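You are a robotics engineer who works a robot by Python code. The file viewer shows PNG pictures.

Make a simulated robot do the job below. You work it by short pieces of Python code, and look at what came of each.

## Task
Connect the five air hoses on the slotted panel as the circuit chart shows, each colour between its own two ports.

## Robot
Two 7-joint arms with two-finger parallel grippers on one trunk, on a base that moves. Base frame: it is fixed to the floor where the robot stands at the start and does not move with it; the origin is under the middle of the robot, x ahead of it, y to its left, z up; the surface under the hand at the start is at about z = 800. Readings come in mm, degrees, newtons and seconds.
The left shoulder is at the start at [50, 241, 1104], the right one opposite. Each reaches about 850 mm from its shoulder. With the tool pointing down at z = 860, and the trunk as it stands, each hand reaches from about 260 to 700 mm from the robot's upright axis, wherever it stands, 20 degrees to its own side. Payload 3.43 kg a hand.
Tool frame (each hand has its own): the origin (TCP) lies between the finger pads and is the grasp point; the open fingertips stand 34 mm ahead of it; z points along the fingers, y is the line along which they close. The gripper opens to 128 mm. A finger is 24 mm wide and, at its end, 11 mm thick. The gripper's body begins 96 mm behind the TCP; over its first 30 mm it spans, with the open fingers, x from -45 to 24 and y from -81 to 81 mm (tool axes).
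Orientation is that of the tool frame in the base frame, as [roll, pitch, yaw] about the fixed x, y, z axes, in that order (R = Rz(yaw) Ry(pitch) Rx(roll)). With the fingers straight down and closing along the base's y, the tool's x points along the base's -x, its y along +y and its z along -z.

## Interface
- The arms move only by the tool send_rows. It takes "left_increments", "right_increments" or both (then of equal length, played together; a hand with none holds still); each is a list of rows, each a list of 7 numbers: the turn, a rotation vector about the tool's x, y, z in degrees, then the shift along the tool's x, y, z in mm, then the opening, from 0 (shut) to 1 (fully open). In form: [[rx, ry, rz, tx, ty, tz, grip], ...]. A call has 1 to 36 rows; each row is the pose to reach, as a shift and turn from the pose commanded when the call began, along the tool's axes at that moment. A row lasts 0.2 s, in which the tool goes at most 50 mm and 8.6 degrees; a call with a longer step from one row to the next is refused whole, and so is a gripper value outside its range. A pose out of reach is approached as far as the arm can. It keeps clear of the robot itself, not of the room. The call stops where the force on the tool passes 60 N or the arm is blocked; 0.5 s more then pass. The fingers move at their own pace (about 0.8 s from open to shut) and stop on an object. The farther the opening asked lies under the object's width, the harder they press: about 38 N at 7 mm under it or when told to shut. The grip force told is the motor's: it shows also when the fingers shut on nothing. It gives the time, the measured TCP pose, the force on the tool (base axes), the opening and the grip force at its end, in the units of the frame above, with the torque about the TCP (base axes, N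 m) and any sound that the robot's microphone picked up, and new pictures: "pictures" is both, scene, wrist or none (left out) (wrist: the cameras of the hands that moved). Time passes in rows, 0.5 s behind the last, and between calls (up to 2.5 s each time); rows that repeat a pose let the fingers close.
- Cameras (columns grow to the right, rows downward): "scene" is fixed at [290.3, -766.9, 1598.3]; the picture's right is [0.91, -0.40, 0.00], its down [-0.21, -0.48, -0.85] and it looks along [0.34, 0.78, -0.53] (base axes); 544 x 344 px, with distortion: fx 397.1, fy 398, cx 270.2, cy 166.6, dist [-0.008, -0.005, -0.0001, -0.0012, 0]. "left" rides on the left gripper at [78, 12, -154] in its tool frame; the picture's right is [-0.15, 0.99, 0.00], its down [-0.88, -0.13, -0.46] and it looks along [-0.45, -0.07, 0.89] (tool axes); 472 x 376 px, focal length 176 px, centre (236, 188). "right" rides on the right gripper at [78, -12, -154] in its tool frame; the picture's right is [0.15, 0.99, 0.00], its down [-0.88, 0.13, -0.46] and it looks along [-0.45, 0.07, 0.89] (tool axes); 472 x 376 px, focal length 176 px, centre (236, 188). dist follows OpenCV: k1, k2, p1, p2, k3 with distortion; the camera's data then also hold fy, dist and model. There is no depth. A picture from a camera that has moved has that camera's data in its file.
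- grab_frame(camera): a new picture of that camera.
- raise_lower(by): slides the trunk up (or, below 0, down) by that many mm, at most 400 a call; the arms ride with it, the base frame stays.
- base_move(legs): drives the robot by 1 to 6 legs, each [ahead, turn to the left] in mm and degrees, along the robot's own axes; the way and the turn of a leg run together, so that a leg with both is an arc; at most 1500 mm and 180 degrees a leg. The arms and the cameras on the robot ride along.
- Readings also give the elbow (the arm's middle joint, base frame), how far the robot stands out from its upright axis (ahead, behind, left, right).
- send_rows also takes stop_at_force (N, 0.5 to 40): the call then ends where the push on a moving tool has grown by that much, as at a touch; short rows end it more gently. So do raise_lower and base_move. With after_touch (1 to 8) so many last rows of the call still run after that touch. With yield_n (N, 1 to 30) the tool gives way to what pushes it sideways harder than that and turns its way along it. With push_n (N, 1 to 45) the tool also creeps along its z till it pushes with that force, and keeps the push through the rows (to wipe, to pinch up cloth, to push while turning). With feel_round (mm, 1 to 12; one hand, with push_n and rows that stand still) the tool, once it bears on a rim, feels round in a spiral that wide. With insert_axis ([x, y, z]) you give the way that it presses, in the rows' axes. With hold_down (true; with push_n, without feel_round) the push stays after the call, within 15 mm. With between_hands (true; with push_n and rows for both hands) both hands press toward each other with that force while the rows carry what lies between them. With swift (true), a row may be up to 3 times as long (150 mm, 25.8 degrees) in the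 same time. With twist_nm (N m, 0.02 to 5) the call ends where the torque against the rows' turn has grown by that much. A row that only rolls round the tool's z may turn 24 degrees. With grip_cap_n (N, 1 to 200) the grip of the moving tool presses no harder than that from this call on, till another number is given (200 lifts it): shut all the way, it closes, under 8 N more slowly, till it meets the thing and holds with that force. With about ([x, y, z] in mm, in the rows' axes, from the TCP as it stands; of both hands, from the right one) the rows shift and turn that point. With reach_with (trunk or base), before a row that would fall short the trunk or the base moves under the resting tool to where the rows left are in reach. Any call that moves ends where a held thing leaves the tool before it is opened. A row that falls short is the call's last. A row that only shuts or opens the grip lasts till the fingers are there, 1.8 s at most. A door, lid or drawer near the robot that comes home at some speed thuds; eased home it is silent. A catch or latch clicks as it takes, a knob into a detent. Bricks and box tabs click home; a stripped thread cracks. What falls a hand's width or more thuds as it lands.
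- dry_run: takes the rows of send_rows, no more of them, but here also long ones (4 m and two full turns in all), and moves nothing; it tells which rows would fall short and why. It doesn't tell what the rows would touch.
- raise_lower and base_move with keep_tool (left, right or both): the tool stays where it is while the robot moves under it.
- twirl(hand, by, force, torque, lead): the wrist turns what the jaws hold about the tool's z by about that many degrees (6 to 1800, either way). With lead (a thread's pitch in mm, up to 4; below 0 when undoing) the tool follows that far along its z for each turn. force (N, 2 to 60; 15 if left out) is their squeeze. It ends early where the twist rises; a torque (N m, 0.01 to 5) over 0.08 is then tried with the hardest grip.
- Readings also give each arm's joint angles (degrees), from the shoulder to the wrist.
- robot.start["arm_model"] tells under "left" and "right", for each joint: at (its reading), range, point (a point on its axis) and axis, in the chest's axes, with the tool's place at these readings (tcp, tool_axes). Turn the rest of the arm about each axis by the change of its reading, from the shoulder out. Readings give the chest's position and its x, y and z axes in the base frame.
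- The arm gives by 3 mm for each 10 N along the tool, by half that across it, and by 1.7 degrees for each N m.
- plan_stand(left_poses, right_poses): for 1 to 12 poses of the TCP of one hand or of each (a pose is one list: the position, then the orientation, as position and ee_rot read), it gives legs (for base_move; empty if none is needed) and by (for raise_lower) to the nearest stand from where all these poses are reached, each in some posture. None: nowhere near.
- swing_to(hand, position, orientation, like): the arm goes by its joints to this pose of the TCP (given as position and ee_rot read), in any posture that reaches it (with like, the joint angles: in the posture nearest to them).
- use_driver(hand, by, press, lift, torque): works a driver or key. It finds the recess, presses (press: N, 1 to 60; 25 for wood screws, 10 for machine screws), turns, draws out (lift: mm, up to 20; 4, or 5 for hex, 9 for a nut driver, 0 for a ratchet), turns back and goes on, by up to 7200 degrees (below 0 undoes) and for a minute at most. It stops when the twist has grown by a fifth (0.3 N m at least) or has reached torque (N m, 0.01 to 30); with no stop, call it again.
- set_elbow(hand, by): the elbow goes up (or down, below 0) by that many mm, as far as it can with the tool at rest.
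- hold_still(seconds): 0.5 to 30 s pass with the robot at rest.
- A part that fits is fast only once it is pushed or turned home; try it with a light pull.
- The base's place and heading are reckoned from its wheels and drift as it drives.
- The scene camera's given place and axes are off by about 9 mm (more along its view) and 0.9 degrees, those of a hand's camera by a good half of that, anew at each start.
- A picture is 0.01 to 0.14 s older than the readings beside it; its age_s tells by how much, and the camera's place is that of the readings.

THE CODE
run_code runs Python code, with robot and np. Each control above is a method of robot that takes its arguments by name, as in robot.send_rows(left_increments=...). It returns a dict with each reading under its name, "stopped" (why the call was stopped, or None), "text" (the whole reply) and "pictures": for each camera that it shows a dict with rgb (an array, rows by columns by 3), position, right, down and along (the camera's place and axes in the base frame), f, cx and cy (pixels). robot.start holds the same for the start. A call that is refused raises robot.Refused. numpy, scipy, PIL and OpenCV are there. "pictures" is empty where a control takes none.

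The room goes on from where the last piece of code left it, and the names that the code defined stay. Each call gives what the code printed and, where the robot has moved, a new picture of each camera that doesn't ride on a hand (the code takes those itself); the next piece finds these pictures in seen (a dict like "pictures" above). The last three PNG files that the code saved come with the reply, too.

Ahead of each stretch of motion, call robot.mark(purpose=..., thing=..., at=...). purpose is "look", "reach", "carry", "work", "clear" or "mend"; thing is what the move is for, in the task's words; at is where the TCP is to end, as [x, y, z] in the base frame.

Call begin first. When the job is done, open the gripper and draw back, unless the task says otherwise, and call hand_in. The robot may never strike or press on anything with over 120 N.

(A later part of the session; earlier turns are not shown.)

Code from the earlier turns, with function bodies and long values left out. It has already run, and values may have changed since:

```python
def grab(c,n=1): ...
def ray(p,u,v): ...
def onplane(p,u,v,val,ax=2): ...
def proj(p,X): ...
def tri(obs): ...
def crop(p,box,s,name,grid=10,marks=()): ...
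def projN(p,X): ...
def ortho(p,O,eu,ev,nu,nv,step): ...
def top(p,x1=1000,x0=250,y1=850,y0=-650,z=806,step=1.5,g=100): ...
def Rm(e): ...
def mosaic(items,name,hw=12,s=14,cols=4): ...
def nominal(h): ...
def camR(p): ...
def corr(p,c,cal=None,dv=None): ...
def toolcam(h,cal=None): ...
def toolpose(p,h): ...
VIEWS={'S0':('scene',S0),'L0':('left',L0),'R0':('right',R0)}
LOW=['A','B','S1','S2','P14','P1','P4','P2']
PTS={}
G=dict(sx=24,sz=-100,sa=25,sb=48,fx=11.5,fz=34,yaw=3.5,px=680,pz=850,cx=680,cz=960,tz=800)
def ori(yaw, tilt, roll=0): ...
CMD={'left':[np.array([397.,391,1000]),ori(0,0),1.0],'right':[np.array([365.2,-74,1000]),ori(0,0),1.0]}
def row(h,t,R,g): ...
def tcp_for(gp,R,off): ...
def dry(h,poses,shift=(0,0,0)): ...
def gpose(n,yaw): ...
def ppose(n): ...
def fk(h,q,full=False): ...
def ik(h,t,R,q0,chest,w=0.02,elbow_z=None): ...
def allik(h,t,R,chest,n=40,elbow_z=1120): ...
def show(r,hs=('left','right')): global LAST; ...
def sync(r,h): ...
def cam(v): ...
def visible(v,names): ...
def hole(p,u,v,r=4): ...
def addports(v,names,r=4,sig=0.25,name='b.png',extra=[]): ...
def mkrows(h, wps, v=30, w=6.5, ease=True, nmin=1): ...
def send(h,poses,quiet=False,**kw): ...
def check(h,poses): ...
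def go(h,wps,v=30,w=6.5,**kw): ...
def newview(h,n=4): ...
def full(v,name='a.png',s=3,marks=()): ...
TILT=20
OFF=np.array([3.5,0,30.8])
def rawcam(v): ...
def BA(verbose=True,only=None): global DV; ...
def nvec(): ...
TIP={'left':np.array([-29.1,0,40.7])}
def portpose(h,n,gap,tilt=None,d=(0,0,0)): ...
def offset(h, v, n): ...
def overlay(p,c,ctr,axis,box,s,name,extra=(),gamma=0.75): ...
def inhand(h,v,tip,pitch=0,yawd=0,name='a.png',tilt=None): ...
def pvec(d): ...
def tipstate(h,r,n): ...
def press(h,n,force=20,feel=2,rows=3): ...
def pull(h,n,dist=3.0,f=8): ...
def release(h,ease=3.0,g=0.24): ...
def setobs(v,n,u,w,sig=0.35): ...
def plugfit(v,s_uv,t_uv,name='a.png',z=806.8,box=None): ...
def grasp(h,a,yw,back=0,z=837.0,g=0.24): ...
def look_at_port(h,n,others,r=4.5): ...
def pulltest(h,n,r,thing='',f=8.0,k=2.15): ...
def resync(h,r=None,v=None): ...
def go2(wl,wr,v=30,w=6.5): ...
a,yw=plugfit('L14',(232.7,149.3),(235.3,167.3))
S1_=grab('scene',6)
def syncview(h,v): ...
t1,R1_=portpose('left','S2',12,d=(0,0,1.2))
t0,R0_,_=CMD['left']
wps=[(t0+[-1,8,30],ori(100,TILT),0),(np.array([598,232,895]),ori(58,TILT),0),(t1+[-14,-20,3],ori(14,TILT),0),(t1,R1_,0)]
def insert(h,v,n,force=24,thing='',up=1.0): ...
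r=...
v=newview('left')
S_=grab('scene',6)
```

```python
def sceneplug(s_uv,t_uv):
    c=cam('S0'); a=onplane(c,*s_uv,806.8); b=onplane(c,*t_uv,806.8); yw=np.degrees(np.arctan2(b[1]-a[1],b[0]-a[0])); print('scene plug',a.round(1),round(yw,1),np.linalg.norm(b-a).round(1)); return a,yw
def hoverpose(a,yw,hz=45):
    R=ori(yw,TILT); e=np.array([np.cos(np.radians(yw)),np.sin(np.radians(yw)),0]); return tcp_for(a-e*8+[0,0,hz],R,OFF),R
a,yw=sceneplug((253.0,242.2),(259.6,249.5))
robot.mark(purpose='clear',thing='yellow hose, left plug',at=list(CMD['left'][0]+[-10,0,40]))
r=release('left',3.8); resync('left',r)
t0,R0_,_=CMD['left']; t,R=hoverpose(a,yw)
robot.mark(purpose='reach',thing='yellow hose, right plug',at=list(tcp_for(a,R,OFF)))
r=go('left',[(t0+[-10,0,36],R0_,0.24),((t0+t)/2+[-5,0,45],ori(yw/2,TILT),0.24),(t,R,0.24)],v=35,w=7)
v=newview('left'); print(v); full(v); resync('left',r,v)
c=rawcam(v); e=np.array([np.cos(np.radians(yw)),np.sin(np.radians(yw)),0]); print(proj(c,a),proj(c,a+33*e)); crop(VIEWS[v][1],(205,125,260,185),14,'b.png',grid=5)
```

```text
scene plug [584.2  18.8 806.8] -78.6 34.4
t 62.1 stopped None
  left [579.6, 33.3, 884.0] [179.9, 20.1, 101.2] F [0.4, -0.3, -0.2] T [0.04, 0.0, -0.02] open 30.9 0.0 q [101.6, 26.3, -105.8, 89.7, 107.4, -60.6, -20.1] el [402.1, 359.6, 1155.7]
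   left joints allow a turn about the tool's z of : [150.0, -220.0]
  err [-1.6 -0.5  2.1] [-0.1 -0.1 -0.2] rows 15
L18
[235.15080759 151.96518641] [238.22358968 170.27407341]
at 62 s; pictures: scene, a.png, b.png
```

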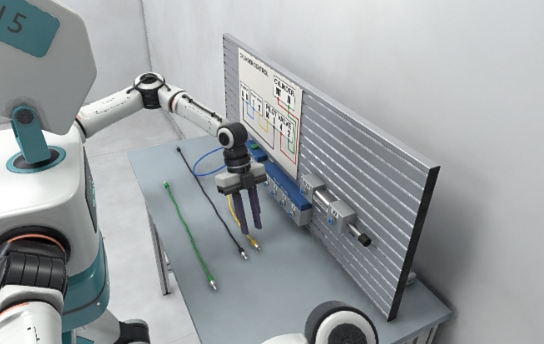

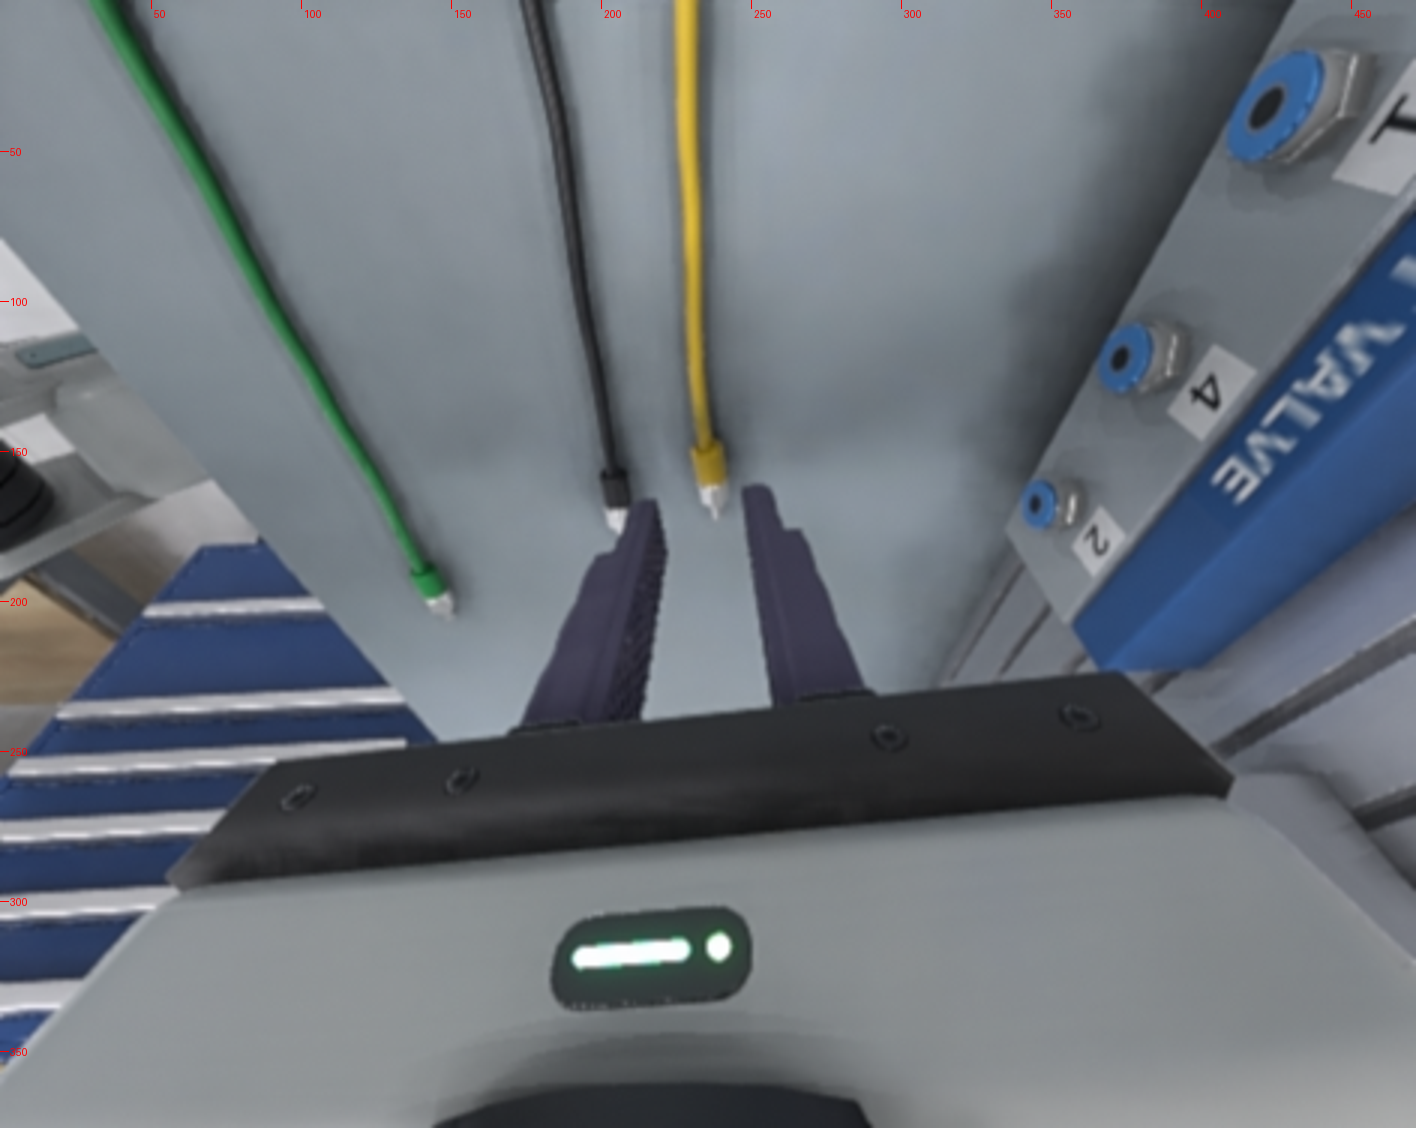

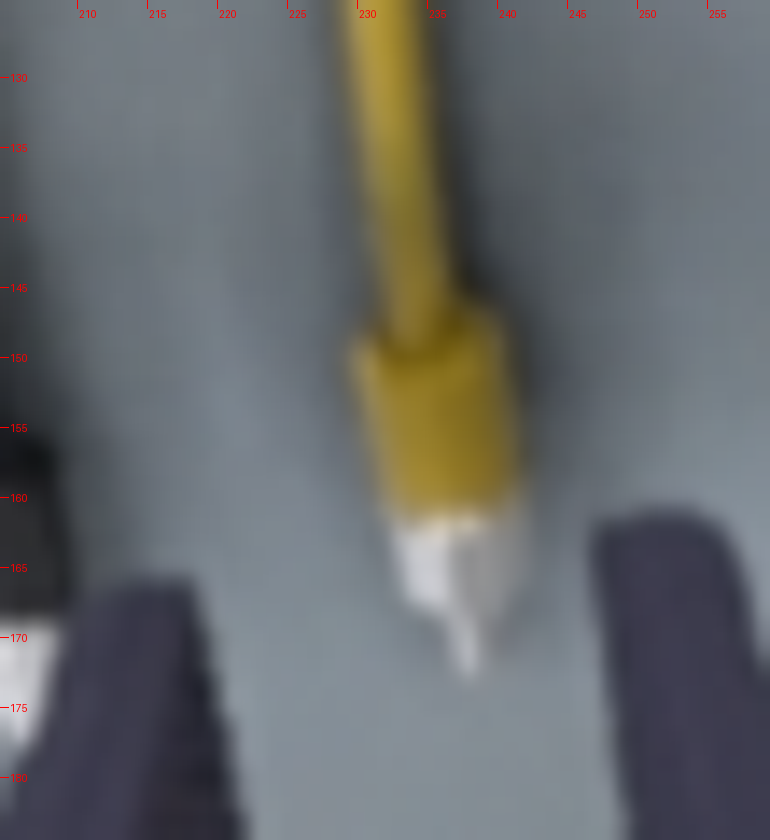

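```python
addports('L18',['P1','P4','P2'],r=5,name=None); BA(verbose=False); print(DV['L18'].round(1))
a,yw=plugfit('L18',(235.8,153.7),(239.0,172.0),name=None)
syncview('left','L18')
robot.mark(purpose='reach',thing='yellow hose, right plug',at=[float(a[0]),float(a[1]),837])
r=grasp('left',a,yw,back=1.0)
v=newview('left'); print(v); resync('left',r,v)
TIP['left']=np.array([-29.5,-0.7,40.8]); inhand('left',v,TIP['left'],name='c.png')
assert 11.5<r['left_opening']<14
t1,R1_=portpose('left','P14',12,d=(0,0,1.2)); t0,R0_,_=CMD['left']
robot.mark(purpose='carry',thing='yellow hose, right plug to pilot valve 14',at=list(portpose('left','P14',-13)[0]))
wps=[(t0+[-1,6,30],ori(yw+2,TILT),0),(np.array([598,118,900]),ori(-40,TILT),0),(t1+[-16,-16,4],ori(-3,TILT),0),(t1,R1_,0)]
r=go('left',wps,v=25,w=6.5)
v,d=look_at_port('left','P14',['A','P4','P2'])
inhand('left',v,TIP['left']); full(v,'b.png')
```

```text
P1 pred-meas [ 4.  -3.7]
P4 pred-meas [ 2.6 -2. ]
P2 pred-meas [ 1.8 -1.1]
[ 0.6  1.1  0.2  0.  -0.   0. ]
sleeve [586.   17.1 806.8] len 33.7 yaw -78.1
t 64.1 stopped None
  left [583.8, 24.9, 838.3] [-179.9, 20.2, 101.9] F [-0.5, 0.8, 0.4] T [0.0, 0.02, -0.02] open 12.9 38.4 q [96.5, 24.2, -107.1, 87.2, 103.6, -56.8, -19.6] el [410.6, 351.9, 1128.5]
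   left_mean force : [0.19, 0.04, -0.37]
   right_mean force : [0.2, -0.08, -0.13]
   left joints allow a turn about the tool's z of : [150.0, -220.0]
  err [-0.6 -0.3  1.3] [-0.2  0.1  0. ] rows 7
L19
t 67.8 stopped None
  left [638.3, 203.1, 887.9] [-179.9, 19.9, -175.5] F [-0.2, -0.6, -0.4] T [-0.02, -0.06, -0.01] open 12.8 38.2 q [113.6, 36.2, -121.6, 95.6, 89.6, -61.6, 63.0] el [365.7, 408.7, 1194.6]
   left joints allow a turn about the tool's z of : [230.0, -110.0]
  err [ 0.4 -0.9 -0.9] [-0.1  0.1  0.4] rows 16
L20
P4 pred-meas [ 0.2 -0.2]
P2 pred-meas [ 0.3 -0.1]
offset in,left,up [12.3 -0.7  0.1] dv [ 0.   0.2 -0.1  0.   0.   0. ]
at 68 s; pictures: scene, c.png, a.png, b.png
```

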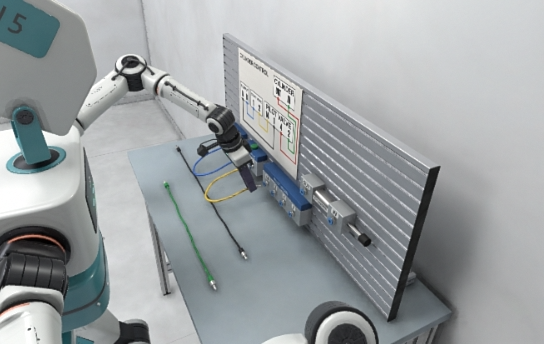

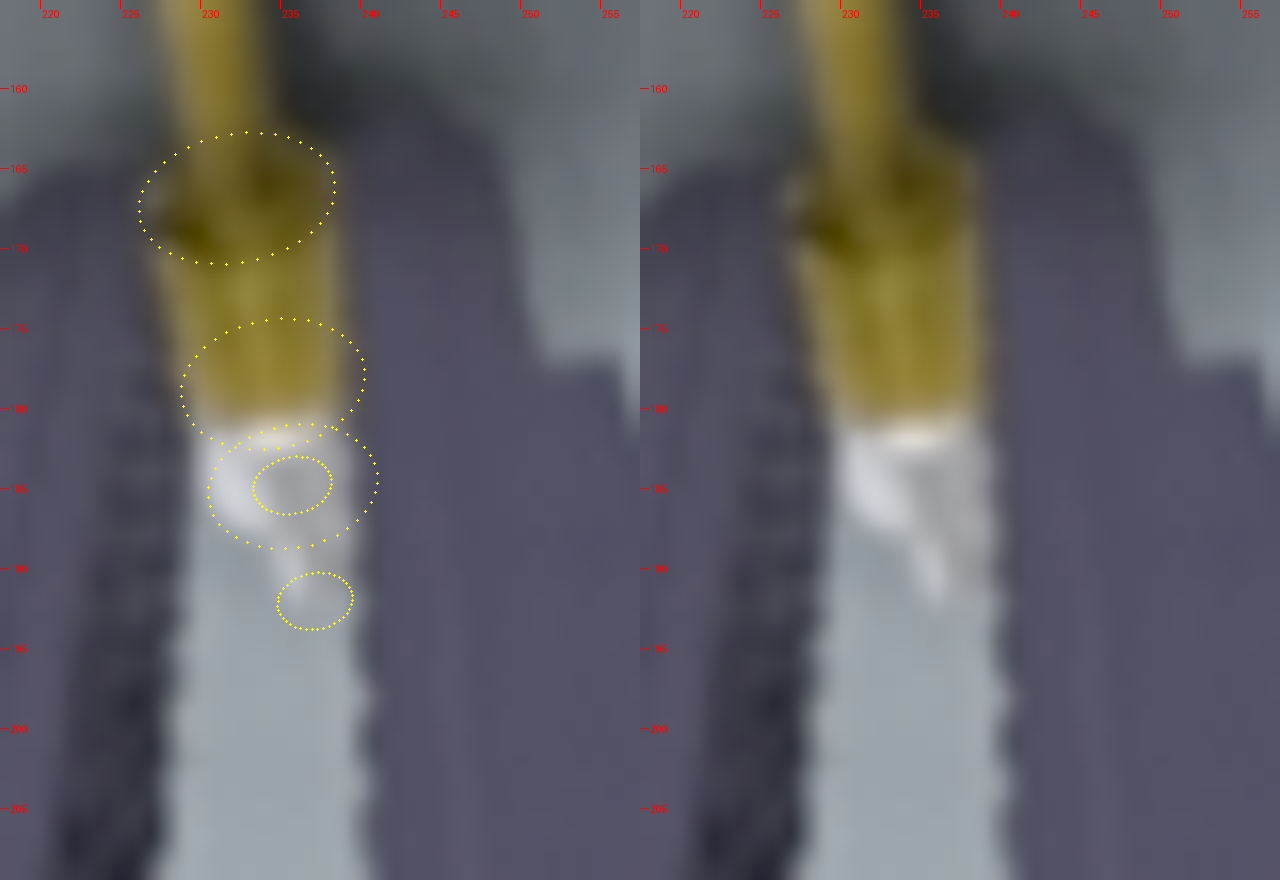

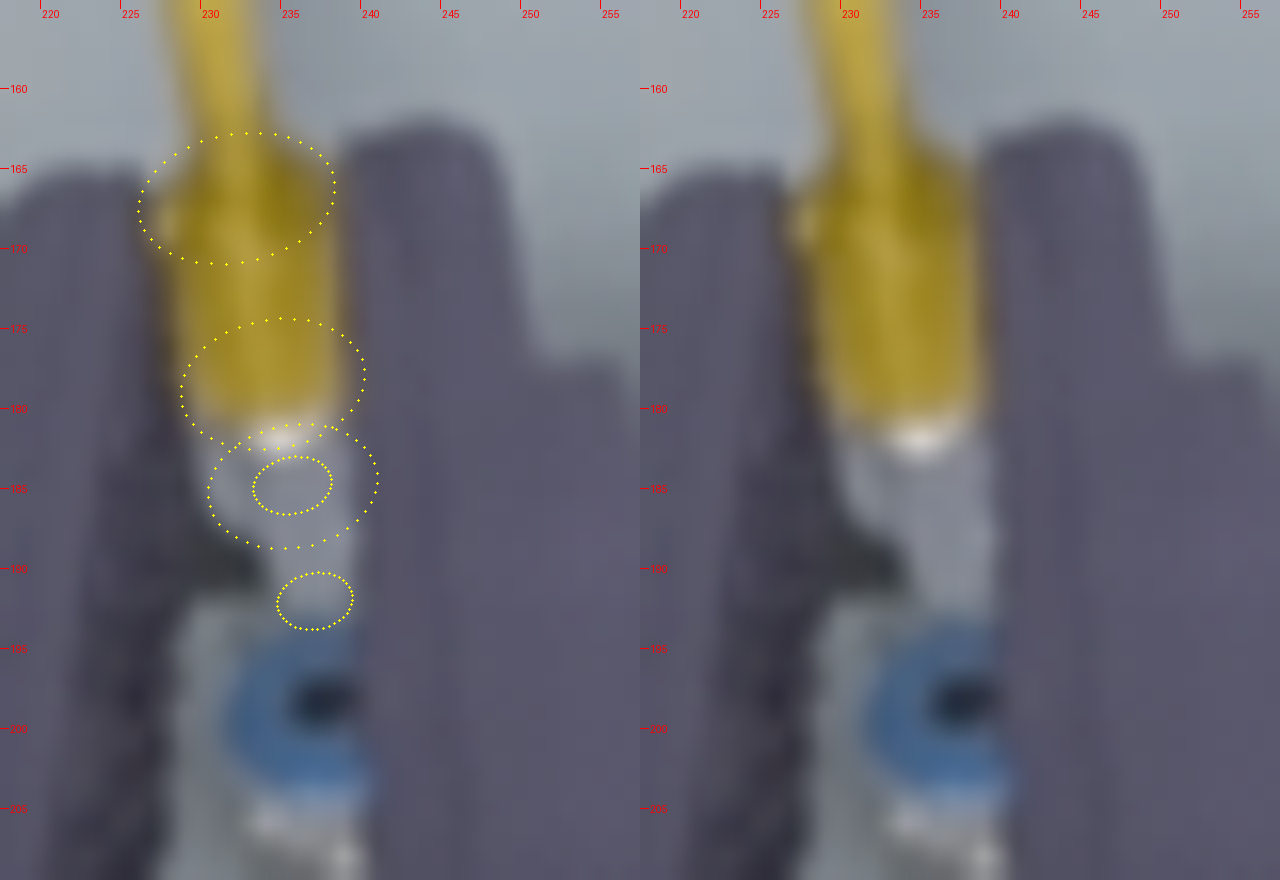

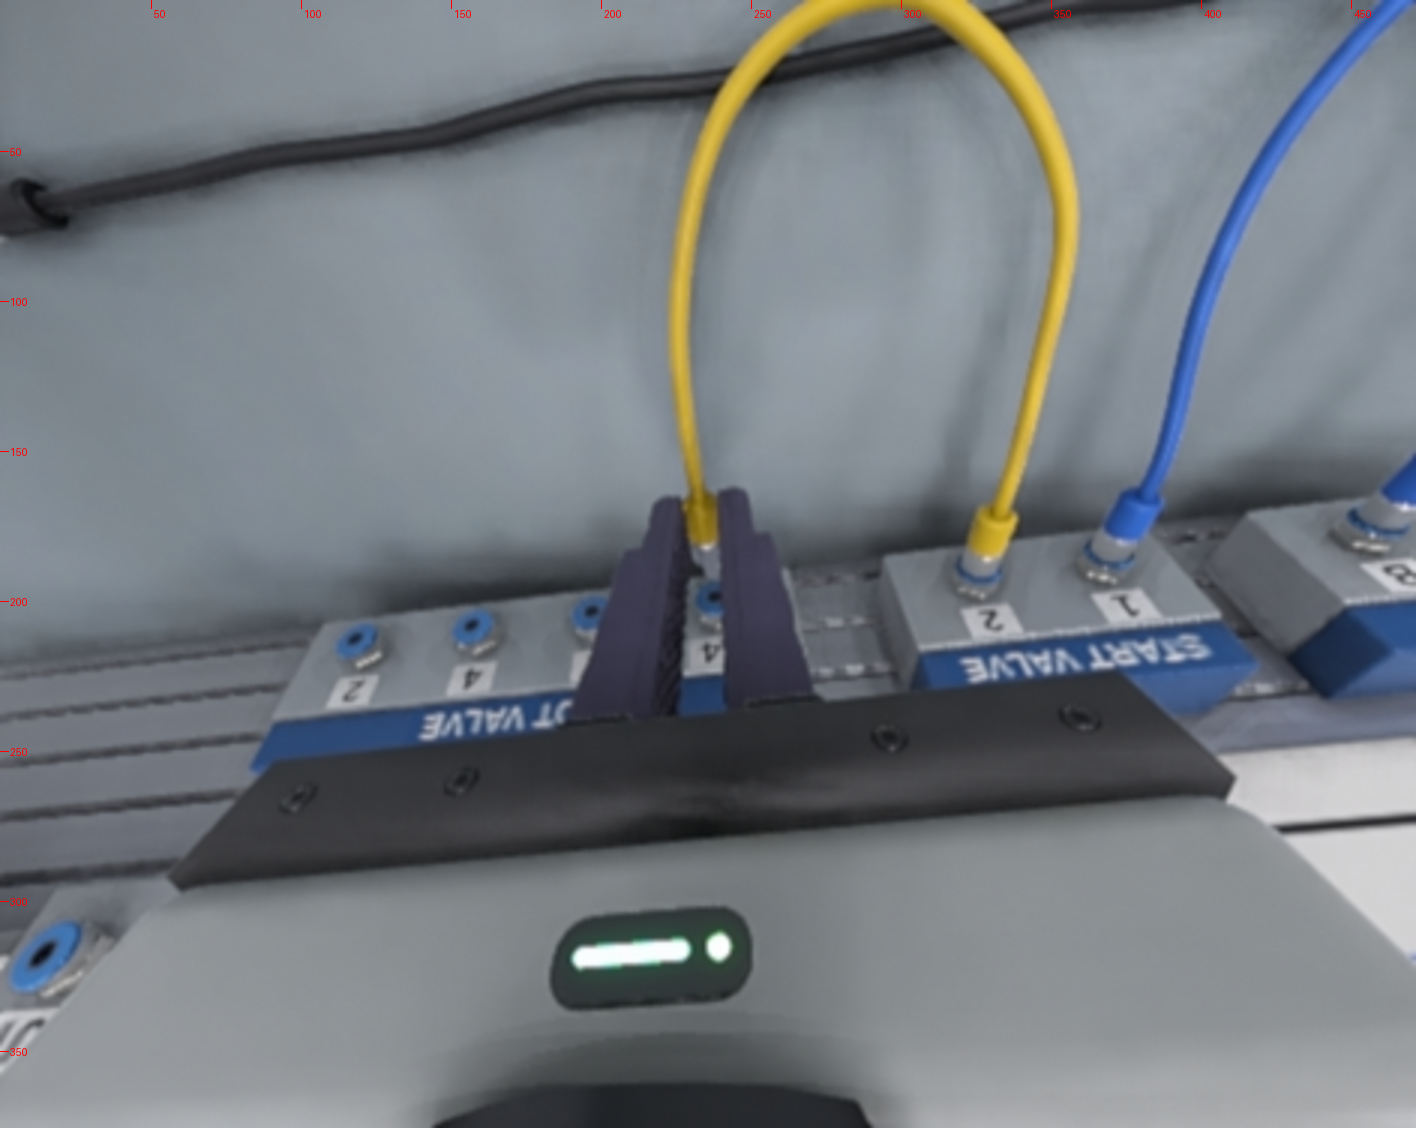

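```python
addports('L20',['OUT'],r=6,name=None); BA(only=['OUT','IN','P14'])
TIP['left']=np.array([-29.2,-0.8,41.0])
r=insert('left','L20','P14',thing='yellow hose, right plug into pilot valve 14')
if 'snap' in str(r.get('heard')) and not r['stopped']:
    r=pulltest('left','P14',r,'yellow hose, light pull at pilot valve 14',f=7,k=1.95)
v=newview('left'); print(v); inhand('left',v,TIP['left'])
```

```text
OUT pred-meas [ 4.1 -1.2]
  res left f-- [0.9 0.3]
cost 47.6 {'left': array([ 1.49,  1.44, -1.71, -0.19,  0.14, -0.27]), 'right': array([-1.73,  6.37, -4.81, -0.3 ,  0.21, -0.09]), 'scene': array([-0.12,  4.65, 10.53, -0.63, -0.36, -1.62])}
{'sx': (23.67, 0.93), 'sz': (-105.97, 1.01), 'sa': (28.65, 0.46), 'sb': (52.23, 0.84), 'fx': (11.33, 0.17), 'fz': (32.64, 0.71), 'yaw': (4.1, 0.1), 'px': (706.33, 0.58), 'pz': (859.2, 0.64), 'cx': (706.74, 0.81), 'cz': (973.75, 0.72), 'tz': (800.1, 0.45), 'dx': (0.46, 0.91), 'dy': (0.68, 0.9), 'dth': (-0.02, 0.08)}
OUT [707.8 -15.7 973.8] [0.8 1.1 0.7]
IN [ 717.3 -146.   973.7] [0.9 1.3 0.7]
P14 [691.4 207.1 859.2] [0.4 0.4 0.6]
t 71.2 stopped stopped in row 13 (left hand): the force on the tool changed by as much as was asked; the commanded pose now lies on the row's line, as far along as the tool got
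  left [662.1, 203.7, 890.6] [179.6, 19.2, -176.1] F [-6.3, 1.5, 4.7] T [0.05, 0.08, 0.1] open 12.9 37.8 q [111.1, 33.4, -119.5, 87.8, 92.0, -63.2, 57.3] el [373.4, 396.4, 1190.4]
   left joints allow a turn about the tool's z of : [230.0, -110.0]
   heard : snap
   stopped in row 13 (left hand) : the force on the tool changed by as much as was asked; the commanded pose now lies on the row's line, as far along as the tool got
  err [-9.9 -2.8  1.9] [ 0.3  0.8 -0.1] rows 13
  tip depth,left,up [11.5 -2.   2.3]  F in,left,up [-6.2  1.9  4.7]
L21
at 71 s; pictures: scene, a.png
```

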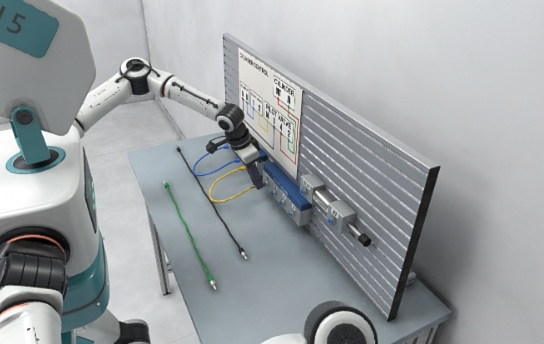

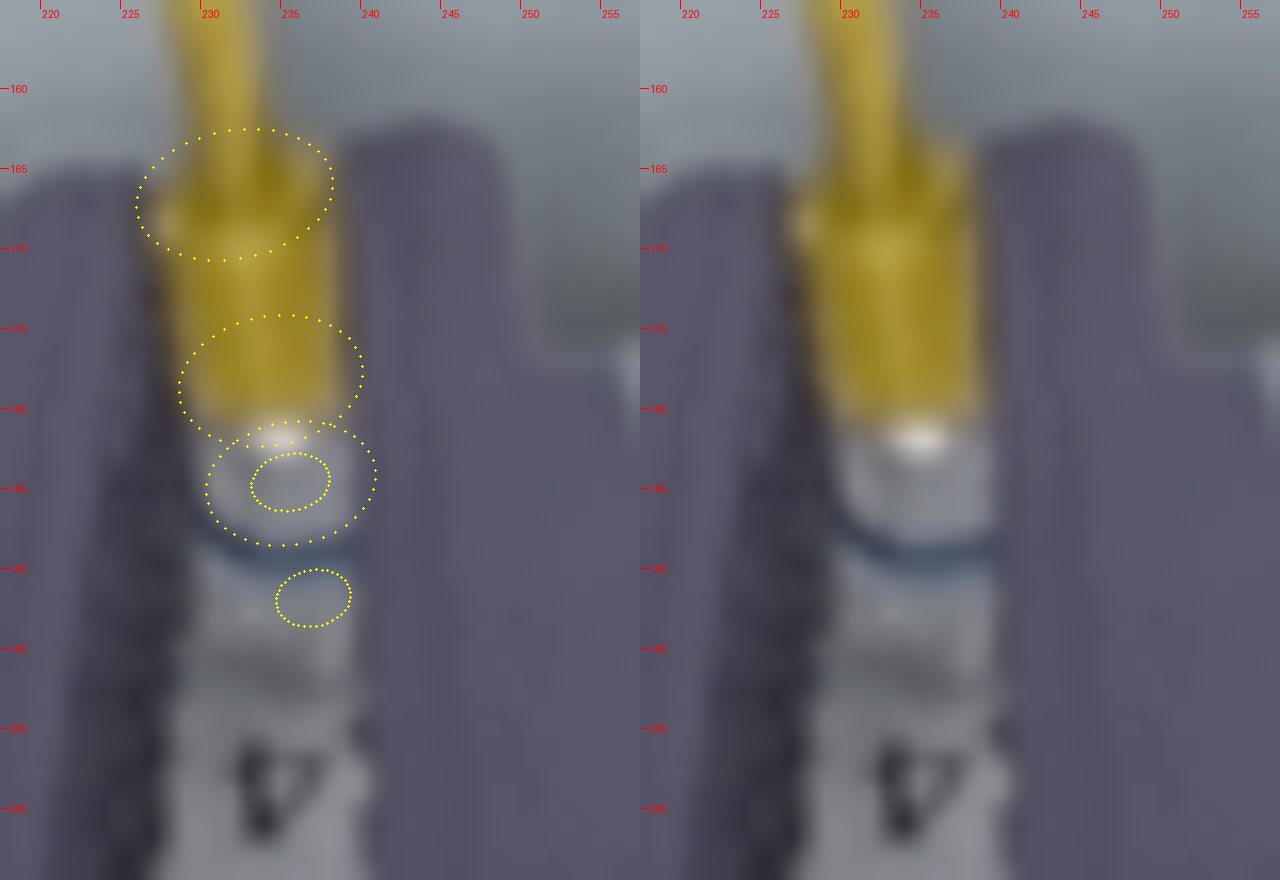

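```python
r=pulltest('left','P14',r,'yellow hose, light pull at pilot valve 14',f=7,k=2.0)
Fm=np.array(r['left_mean force'])@nvec(); assert Fm>4,Fm
robot.mark(purpose='clear',thing='yellow hose, right plug',at=list(CMD['left'][0]+[-10,0,40]))
r=release('left',Fm/2.2); resync('left',r)
c=cam('L2'); a=PTS['kL'].copy(); b=onplane(cam('L0'),361,171.2,806.8); yw=np.degrees(np.arctan2(b[1]-a[1],b[0]-a[0])); print(a,b,yw)
t0,R0_,_=CMD['left']; t,R=hoverpose(a,yw)
robot.mark(purpose='reach',thing='black hose, left plug',at=list(tcp_for(a,R,OFF)))
r=go('left',[(t0+[-12,0,40],R0_,0.24),(np.array([570,400,955]),ori(yw/2,TILT),0.24),(t+[5,-35,25],ori(yw-6,TILT),0.24),(t,R,0.24)],v=38,w=7)
v=newview('left'); print(v); full(v); resync('left',r,v)
c=rawcam(v); e=np.array([np.cos(np.radians(yw)),np.sin(np.radians(yw)),0]); print(proj(c,a),proj(c,a+33*e)); crop(VIEWS[v][1],(205,125,260,185),14,'b.png',grid=5)
```

```text
t 72.4 stopped None
  left [661.2, 205.4, 890.6] [-179.8, 20.6, -175.9] F [8.4, -0.1, -0.7] T [0.01, -0.23, -0.06] open 12.9 37.9 q [111.5, 34.7, -119.8, 90.4, 89.7, -61.7, 59.5] el [372.3, 402.9, 1192.1]
   left_mean force : [8.24, -0.49, -0.17]
   right_mean force : [-0.41, -0.23, 0.1]
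   left joints allow a turn about the tool's z of : [230.0, -110.0]
  err [5.7 2.2 0. ] [-0.5 -1.4 -0. ] rows 6
  tip depth,left,up [11.5 -0.5  3.3]  F in,left,up [ 8.4 -0.7 -0.7]
[496.99883897 615.05564728 806.65125608] [496.57403059 648.36818307 806.8       ] 90.73060809896734
t 77.1 stopped None
  left [497.8, 602.4, 881.9] [-179.8, 19.8, -89.1] F [-1.1, 0.6, 0.6] T [-0.02, 0.0, 0.02] open 30.9 0.1 q [119.1, 77.3, -125.0, 86.8, 76.9, -86.7, 99.7] el [202.2, 538.8, 1135.6]
   left joints allow a turn about the tool's z of : [270.0, -70.0]
  err [0.6 2.6 0.1] [-0.2 -0.2  0.1] rows 16
L22
[233.60211603 152.0626669 ] [236.804257  170.4958242]
at 77 s; pictures: scene, a.png, b.png
```

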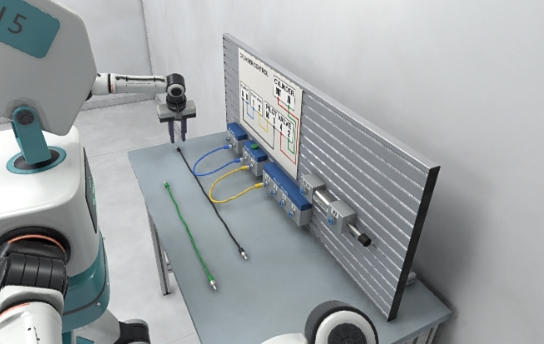

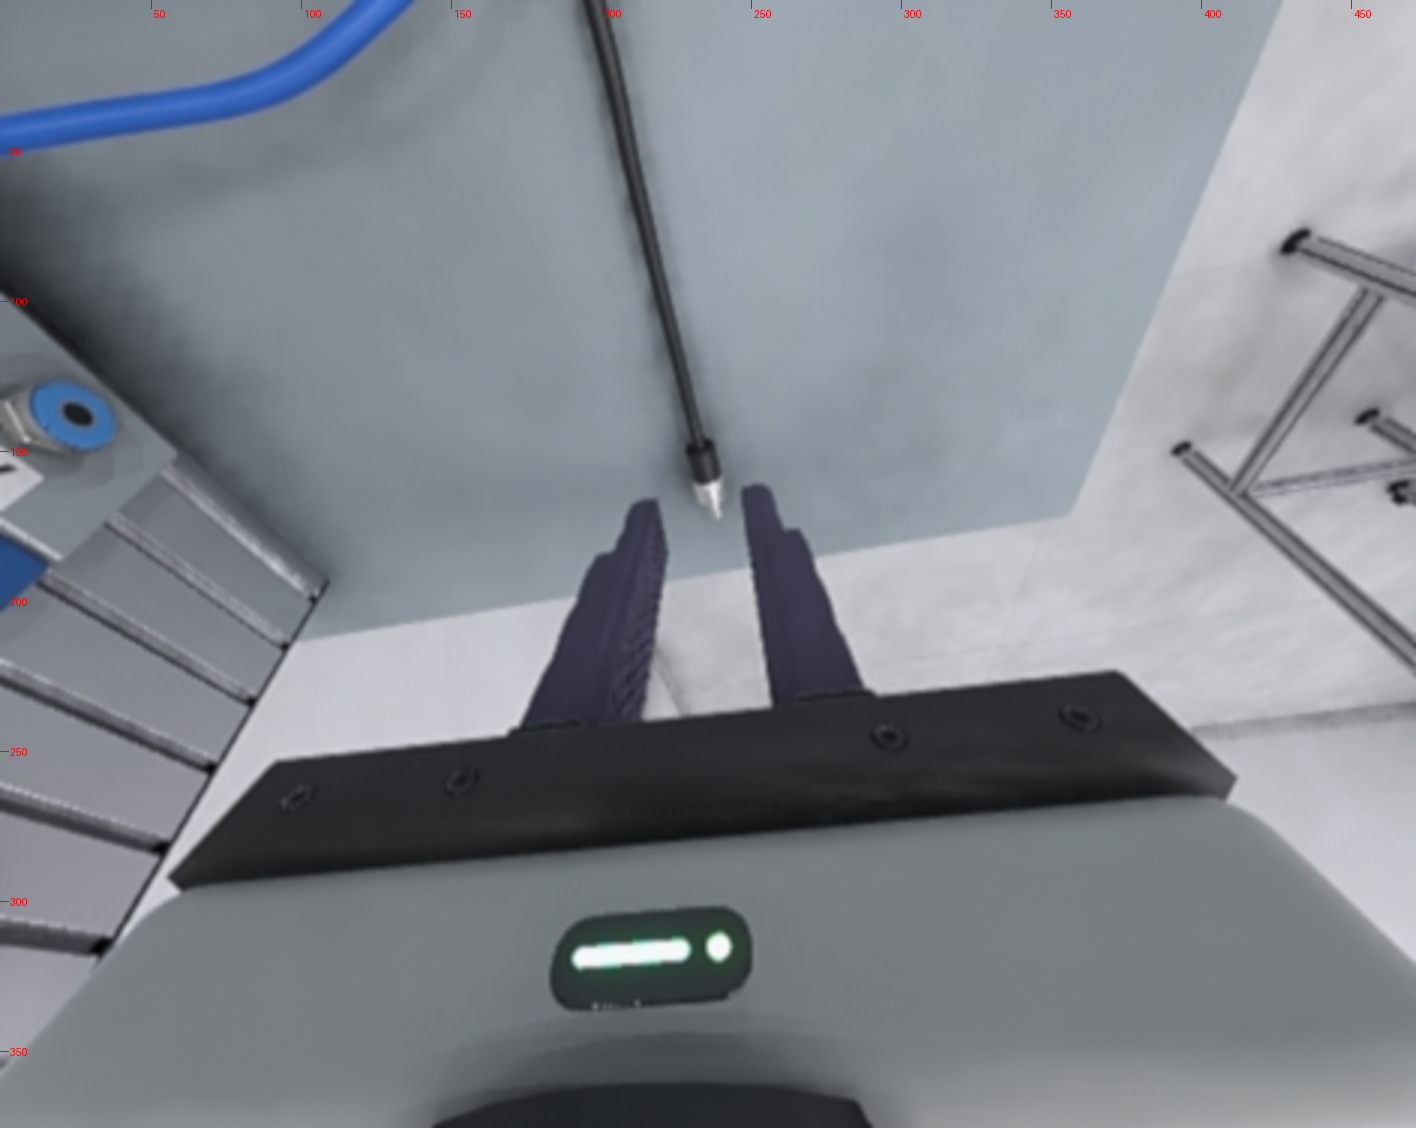

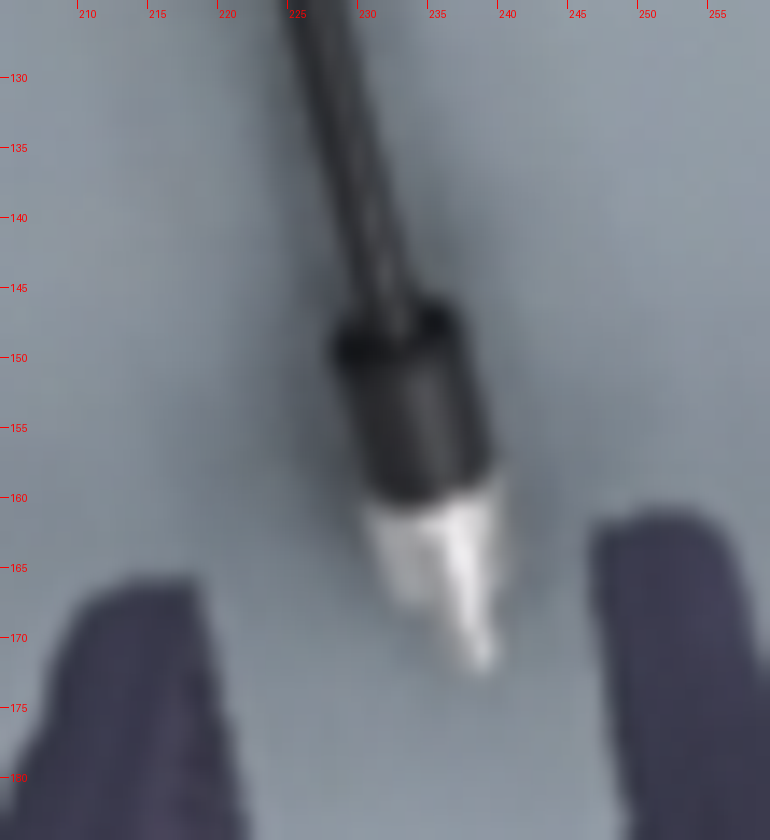

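```python
addports('L22',['A'],r=6,name=None); BA(verbose=False); print(DV['L22'].round(1))
a,yw=plugfit('L22',(233.9,152.9),(238.3,171.3),name=None)
syncview('left','L22')
robot.mark(purpose='reach',thing='black hose, left plug',at=[float(a[0]),float(a[1]),837])
r=grasp('left',a,yw,back=1.0)
v=newview('left'); print(v); resync('left',r,v)
TIP['left']=np.array([-29.3,-0.7,40.8]); inhand('left',v,TIP['left'],name='c.png')
assert 11.5<r['left_opening']<14
t1,R1_=portpose('left','A',12,d=(0,0,1.2)); t0,R0_,_=CMD['left']
robot.mark(purpose='carry',thing='black hose, left plug to supply A',at=list(portpose('left','A',-13)[0]))
wps=[(t0+[2,0,32],ori(yw-5,TILT),0),(np.array([548,585,905]),ori(45,TILT),0),(t1+[-22,10,5],ori(10,TILT),0),(t1,R1_,0)]
r=go('left',wps,v=25,w=6.5)
v=newview('left'); print(v); full(v,'b.png'); inhand('left',v,TIP['left'])
print([ (x[3]) for x in visible(v,LOW)])
```

```text
A pred-meas [-3.  -2.6]
[ 0.2 -1.3 -0.2 -0.  -0.  -0.1]
sleeve [497.1 614.7 806.8] len 33.5 yaw 93.7
t 79.0 stopped None
  left [498.0, 605.4, 835.4] [-180.0, 19.8, -86.3] F [-0.1, -0.2, -0.3] T [0.03, -0.03, 0.03] open 12.7 38.0 q [109.9, 76.1, -122.5, 84.5, 76.3, -81.5, 103.7] el [210.2, 539.2, 1122.6]
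   left_mean force : [0.36, 0.27, 0.13]
   right_mean force : [-0.06, -0.02, 0.29]
   left joints allow a turn about the tool's z of : [270.0, -70.0]
  err [ 0.4 -1.1 -1.6] [-0.2 -0.   0. ] rows 7
L23
t 82.7 stopped None
  left [615.6, 530.3, 888.3] [-180.0, 20.1, -176.0] F [-0.4, -0.1, -0.6] T [0.04, 0.01, 0.03] open 12.7 38.3 q [109.3, 71.0, -114.7, 77.2, 94.3, -65.4, 9.3] el [233.0, 529.6, 1131.6]
   left joints allow a turn about the tool's z of : [180.0, -160.0]
  err [ 0.7 -0.6 -0.4] [ 0.  -0.1 -0.1] rows 16
L24
['L24 A 238.1 196.6', 'L24 B 198.6 201.5', 'L24 S1 124.0 210.7', 'L24 S2 87.8 215.1', 'L24 P14 15.0 224.1']
at 83 s; pictures: scene, c.png, b.png, a.png
```

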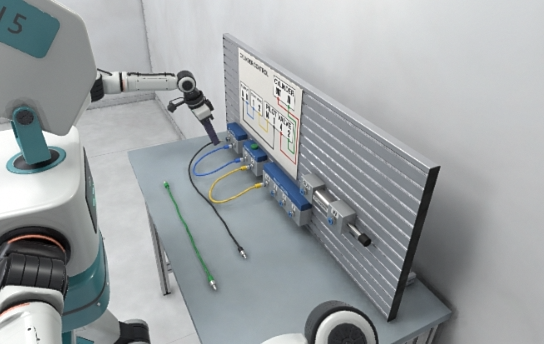

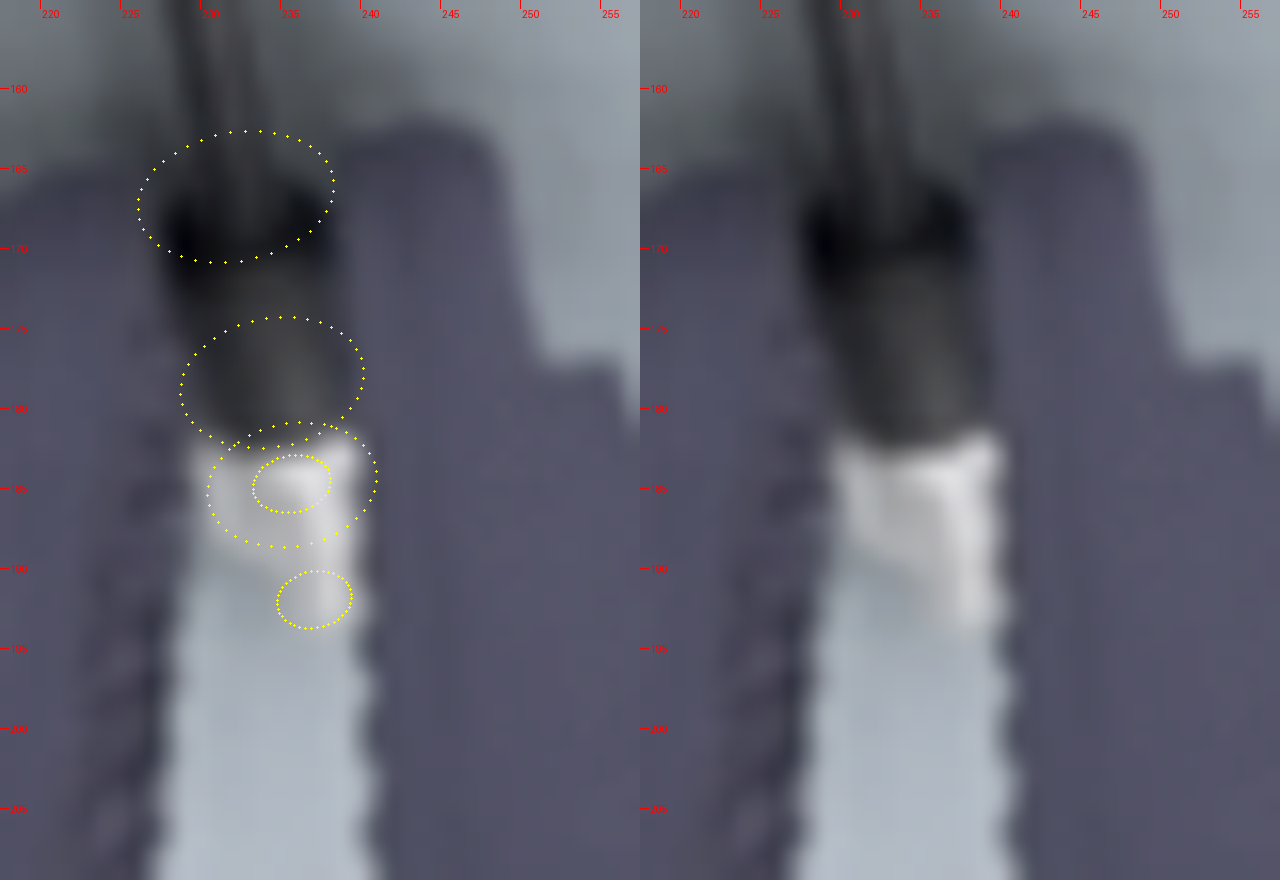

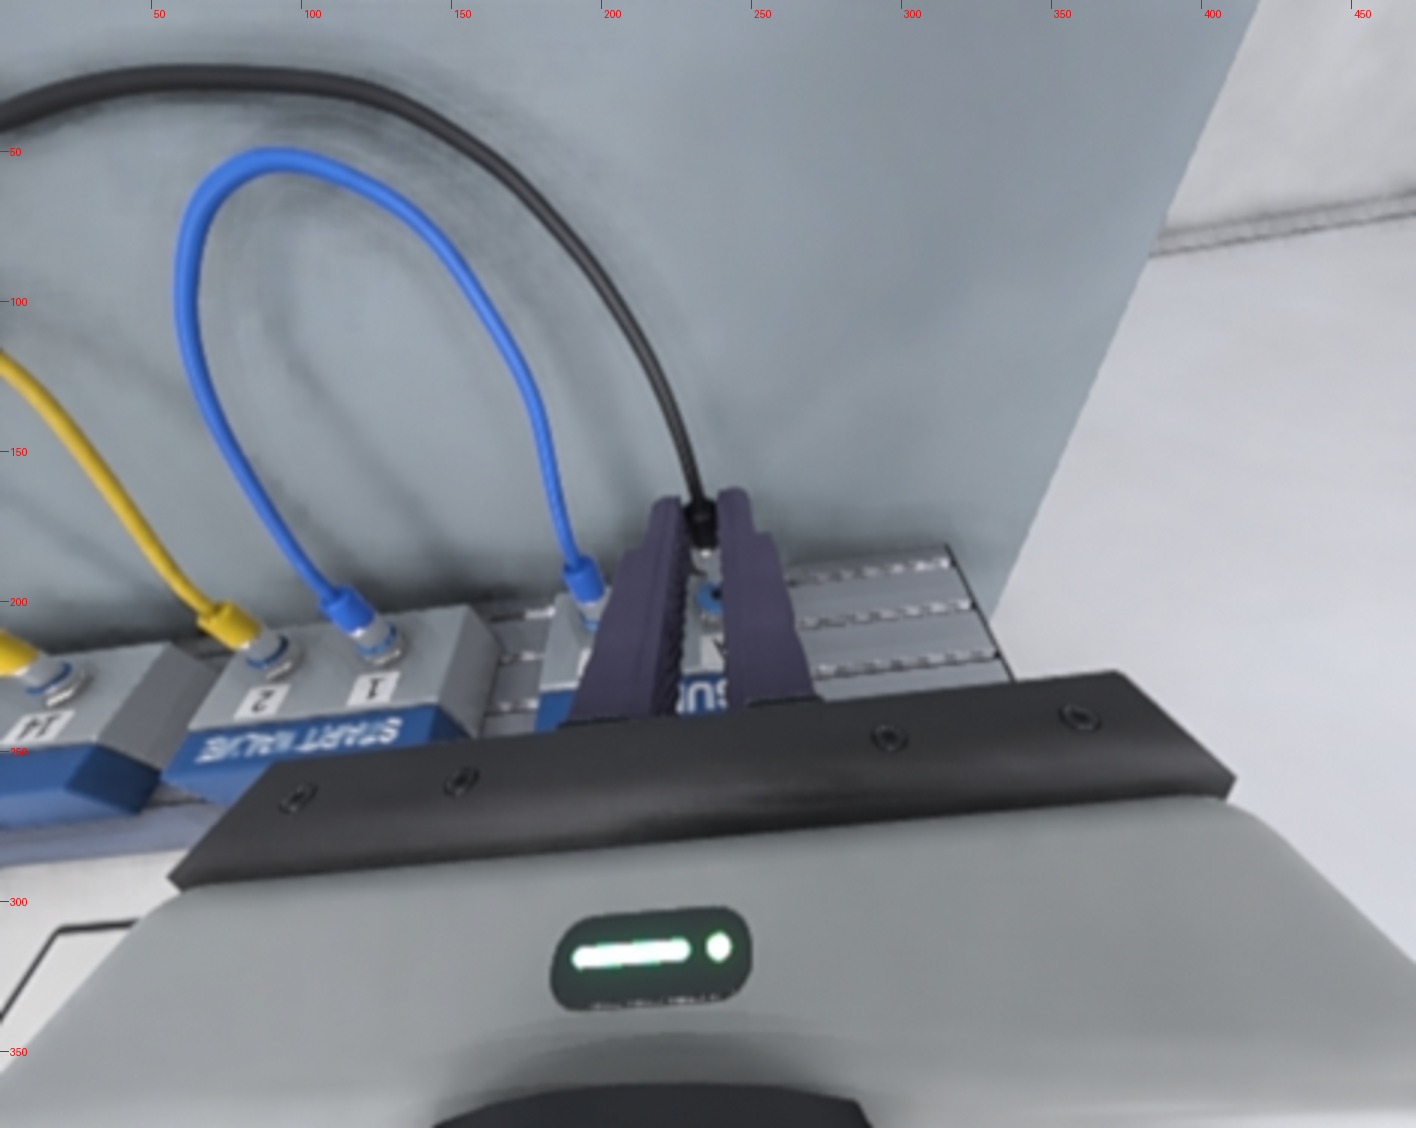

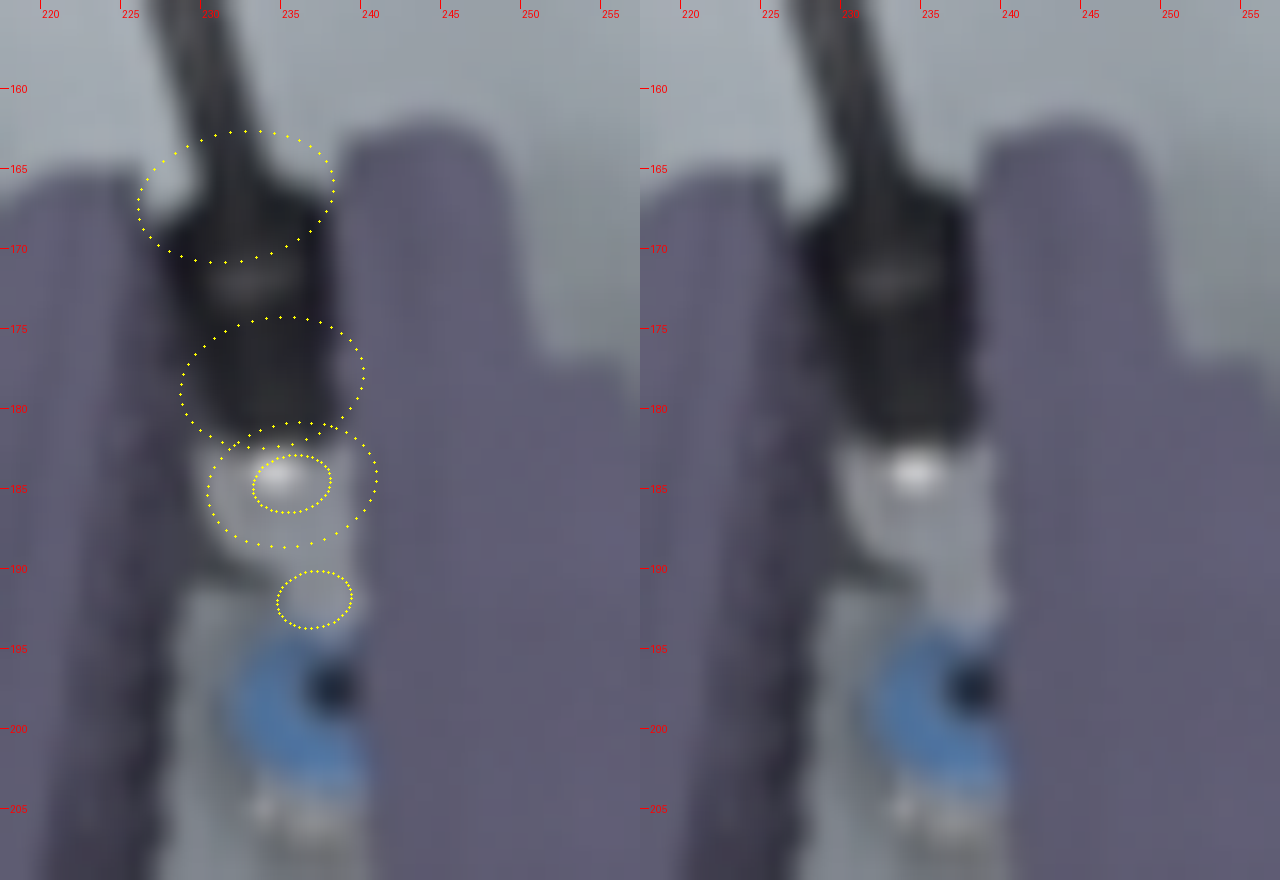

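```python
setobs('L24','A',238.7,197.5,0.3); BA(verbose=False)
TIP['left']=np.array([-31.7,-0.4,41.2]); print(offset('left','L24','A')[0].round(1))
def seat(h,v,n,what):
    r=insert(h,v,n,thing=what.replace('@','into'))
    if 'snap' in str(r.get('heard')):
        r=pulltest(h,n,r,'light pull: '+what.replace('@','at'),f=7,k=2.0)
    return r
r=seat('left','L24','A','black hose, left plug @ supply A')
v=newview('left'); print(v); inhand('left',v,TIP['left'])
S_=grab('scene',6); crop(S_,(200,200,290,290),10,'b.png',grid=10)
```

```text
[ 9.6  0.1 -1.2]
t 85.5 stopped None
  left [637.4, 531.4, 889.6] [179.8, 18.9, -175.8] F [-21.0, -4.4, 4.5] T [-0.08, 0.33, -0.13] open 12.7 38.0 q [106.3, 65.0, -113.3, 68.3, 97.5, -66.1, 6.1] el [263.1, 513.8, 1137.1]
   left joints allow a turn about the tool's z of : [170.0, -160.0]
   heard : snap
  err [-9.2 -1.7  1.5] [0.1 1.1 0.2] rows 13
  tip depth,left,up [12.1 -0.8  1.7]  F in,left,up [-21.3  -2.9   4.5]
t 86.8 stopped None
  left [637.7, 531.6, 888.5] [179.8, 20.6, -175.7] F [7.5, 0.2, -0.3] T [-0.01, -0.13, -0.05] open 12.7 38.0 q [106.8, 67.3, -113.1, 71.9, 95.5, -64.5, 7.9] el [253.4, 519.4, 1131.1]
   left_mean force : [6.19, 0.15, -0.43]
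   right_mean force : [-0.14, 0.32, -0.12]
   left joints allow a turn about the tool's z of : [180.0, -160.0]
  err [ 5.2 -0.5  0.4] [ 0.2 -0.6  0.3] rows 6
  tip depth,left,up [13.3 -0.5  1.9]  F in,left,up [ 7.5 -0.3 -0.3]
L25
at 87 s; pictures: scene, a.png, b.png
```

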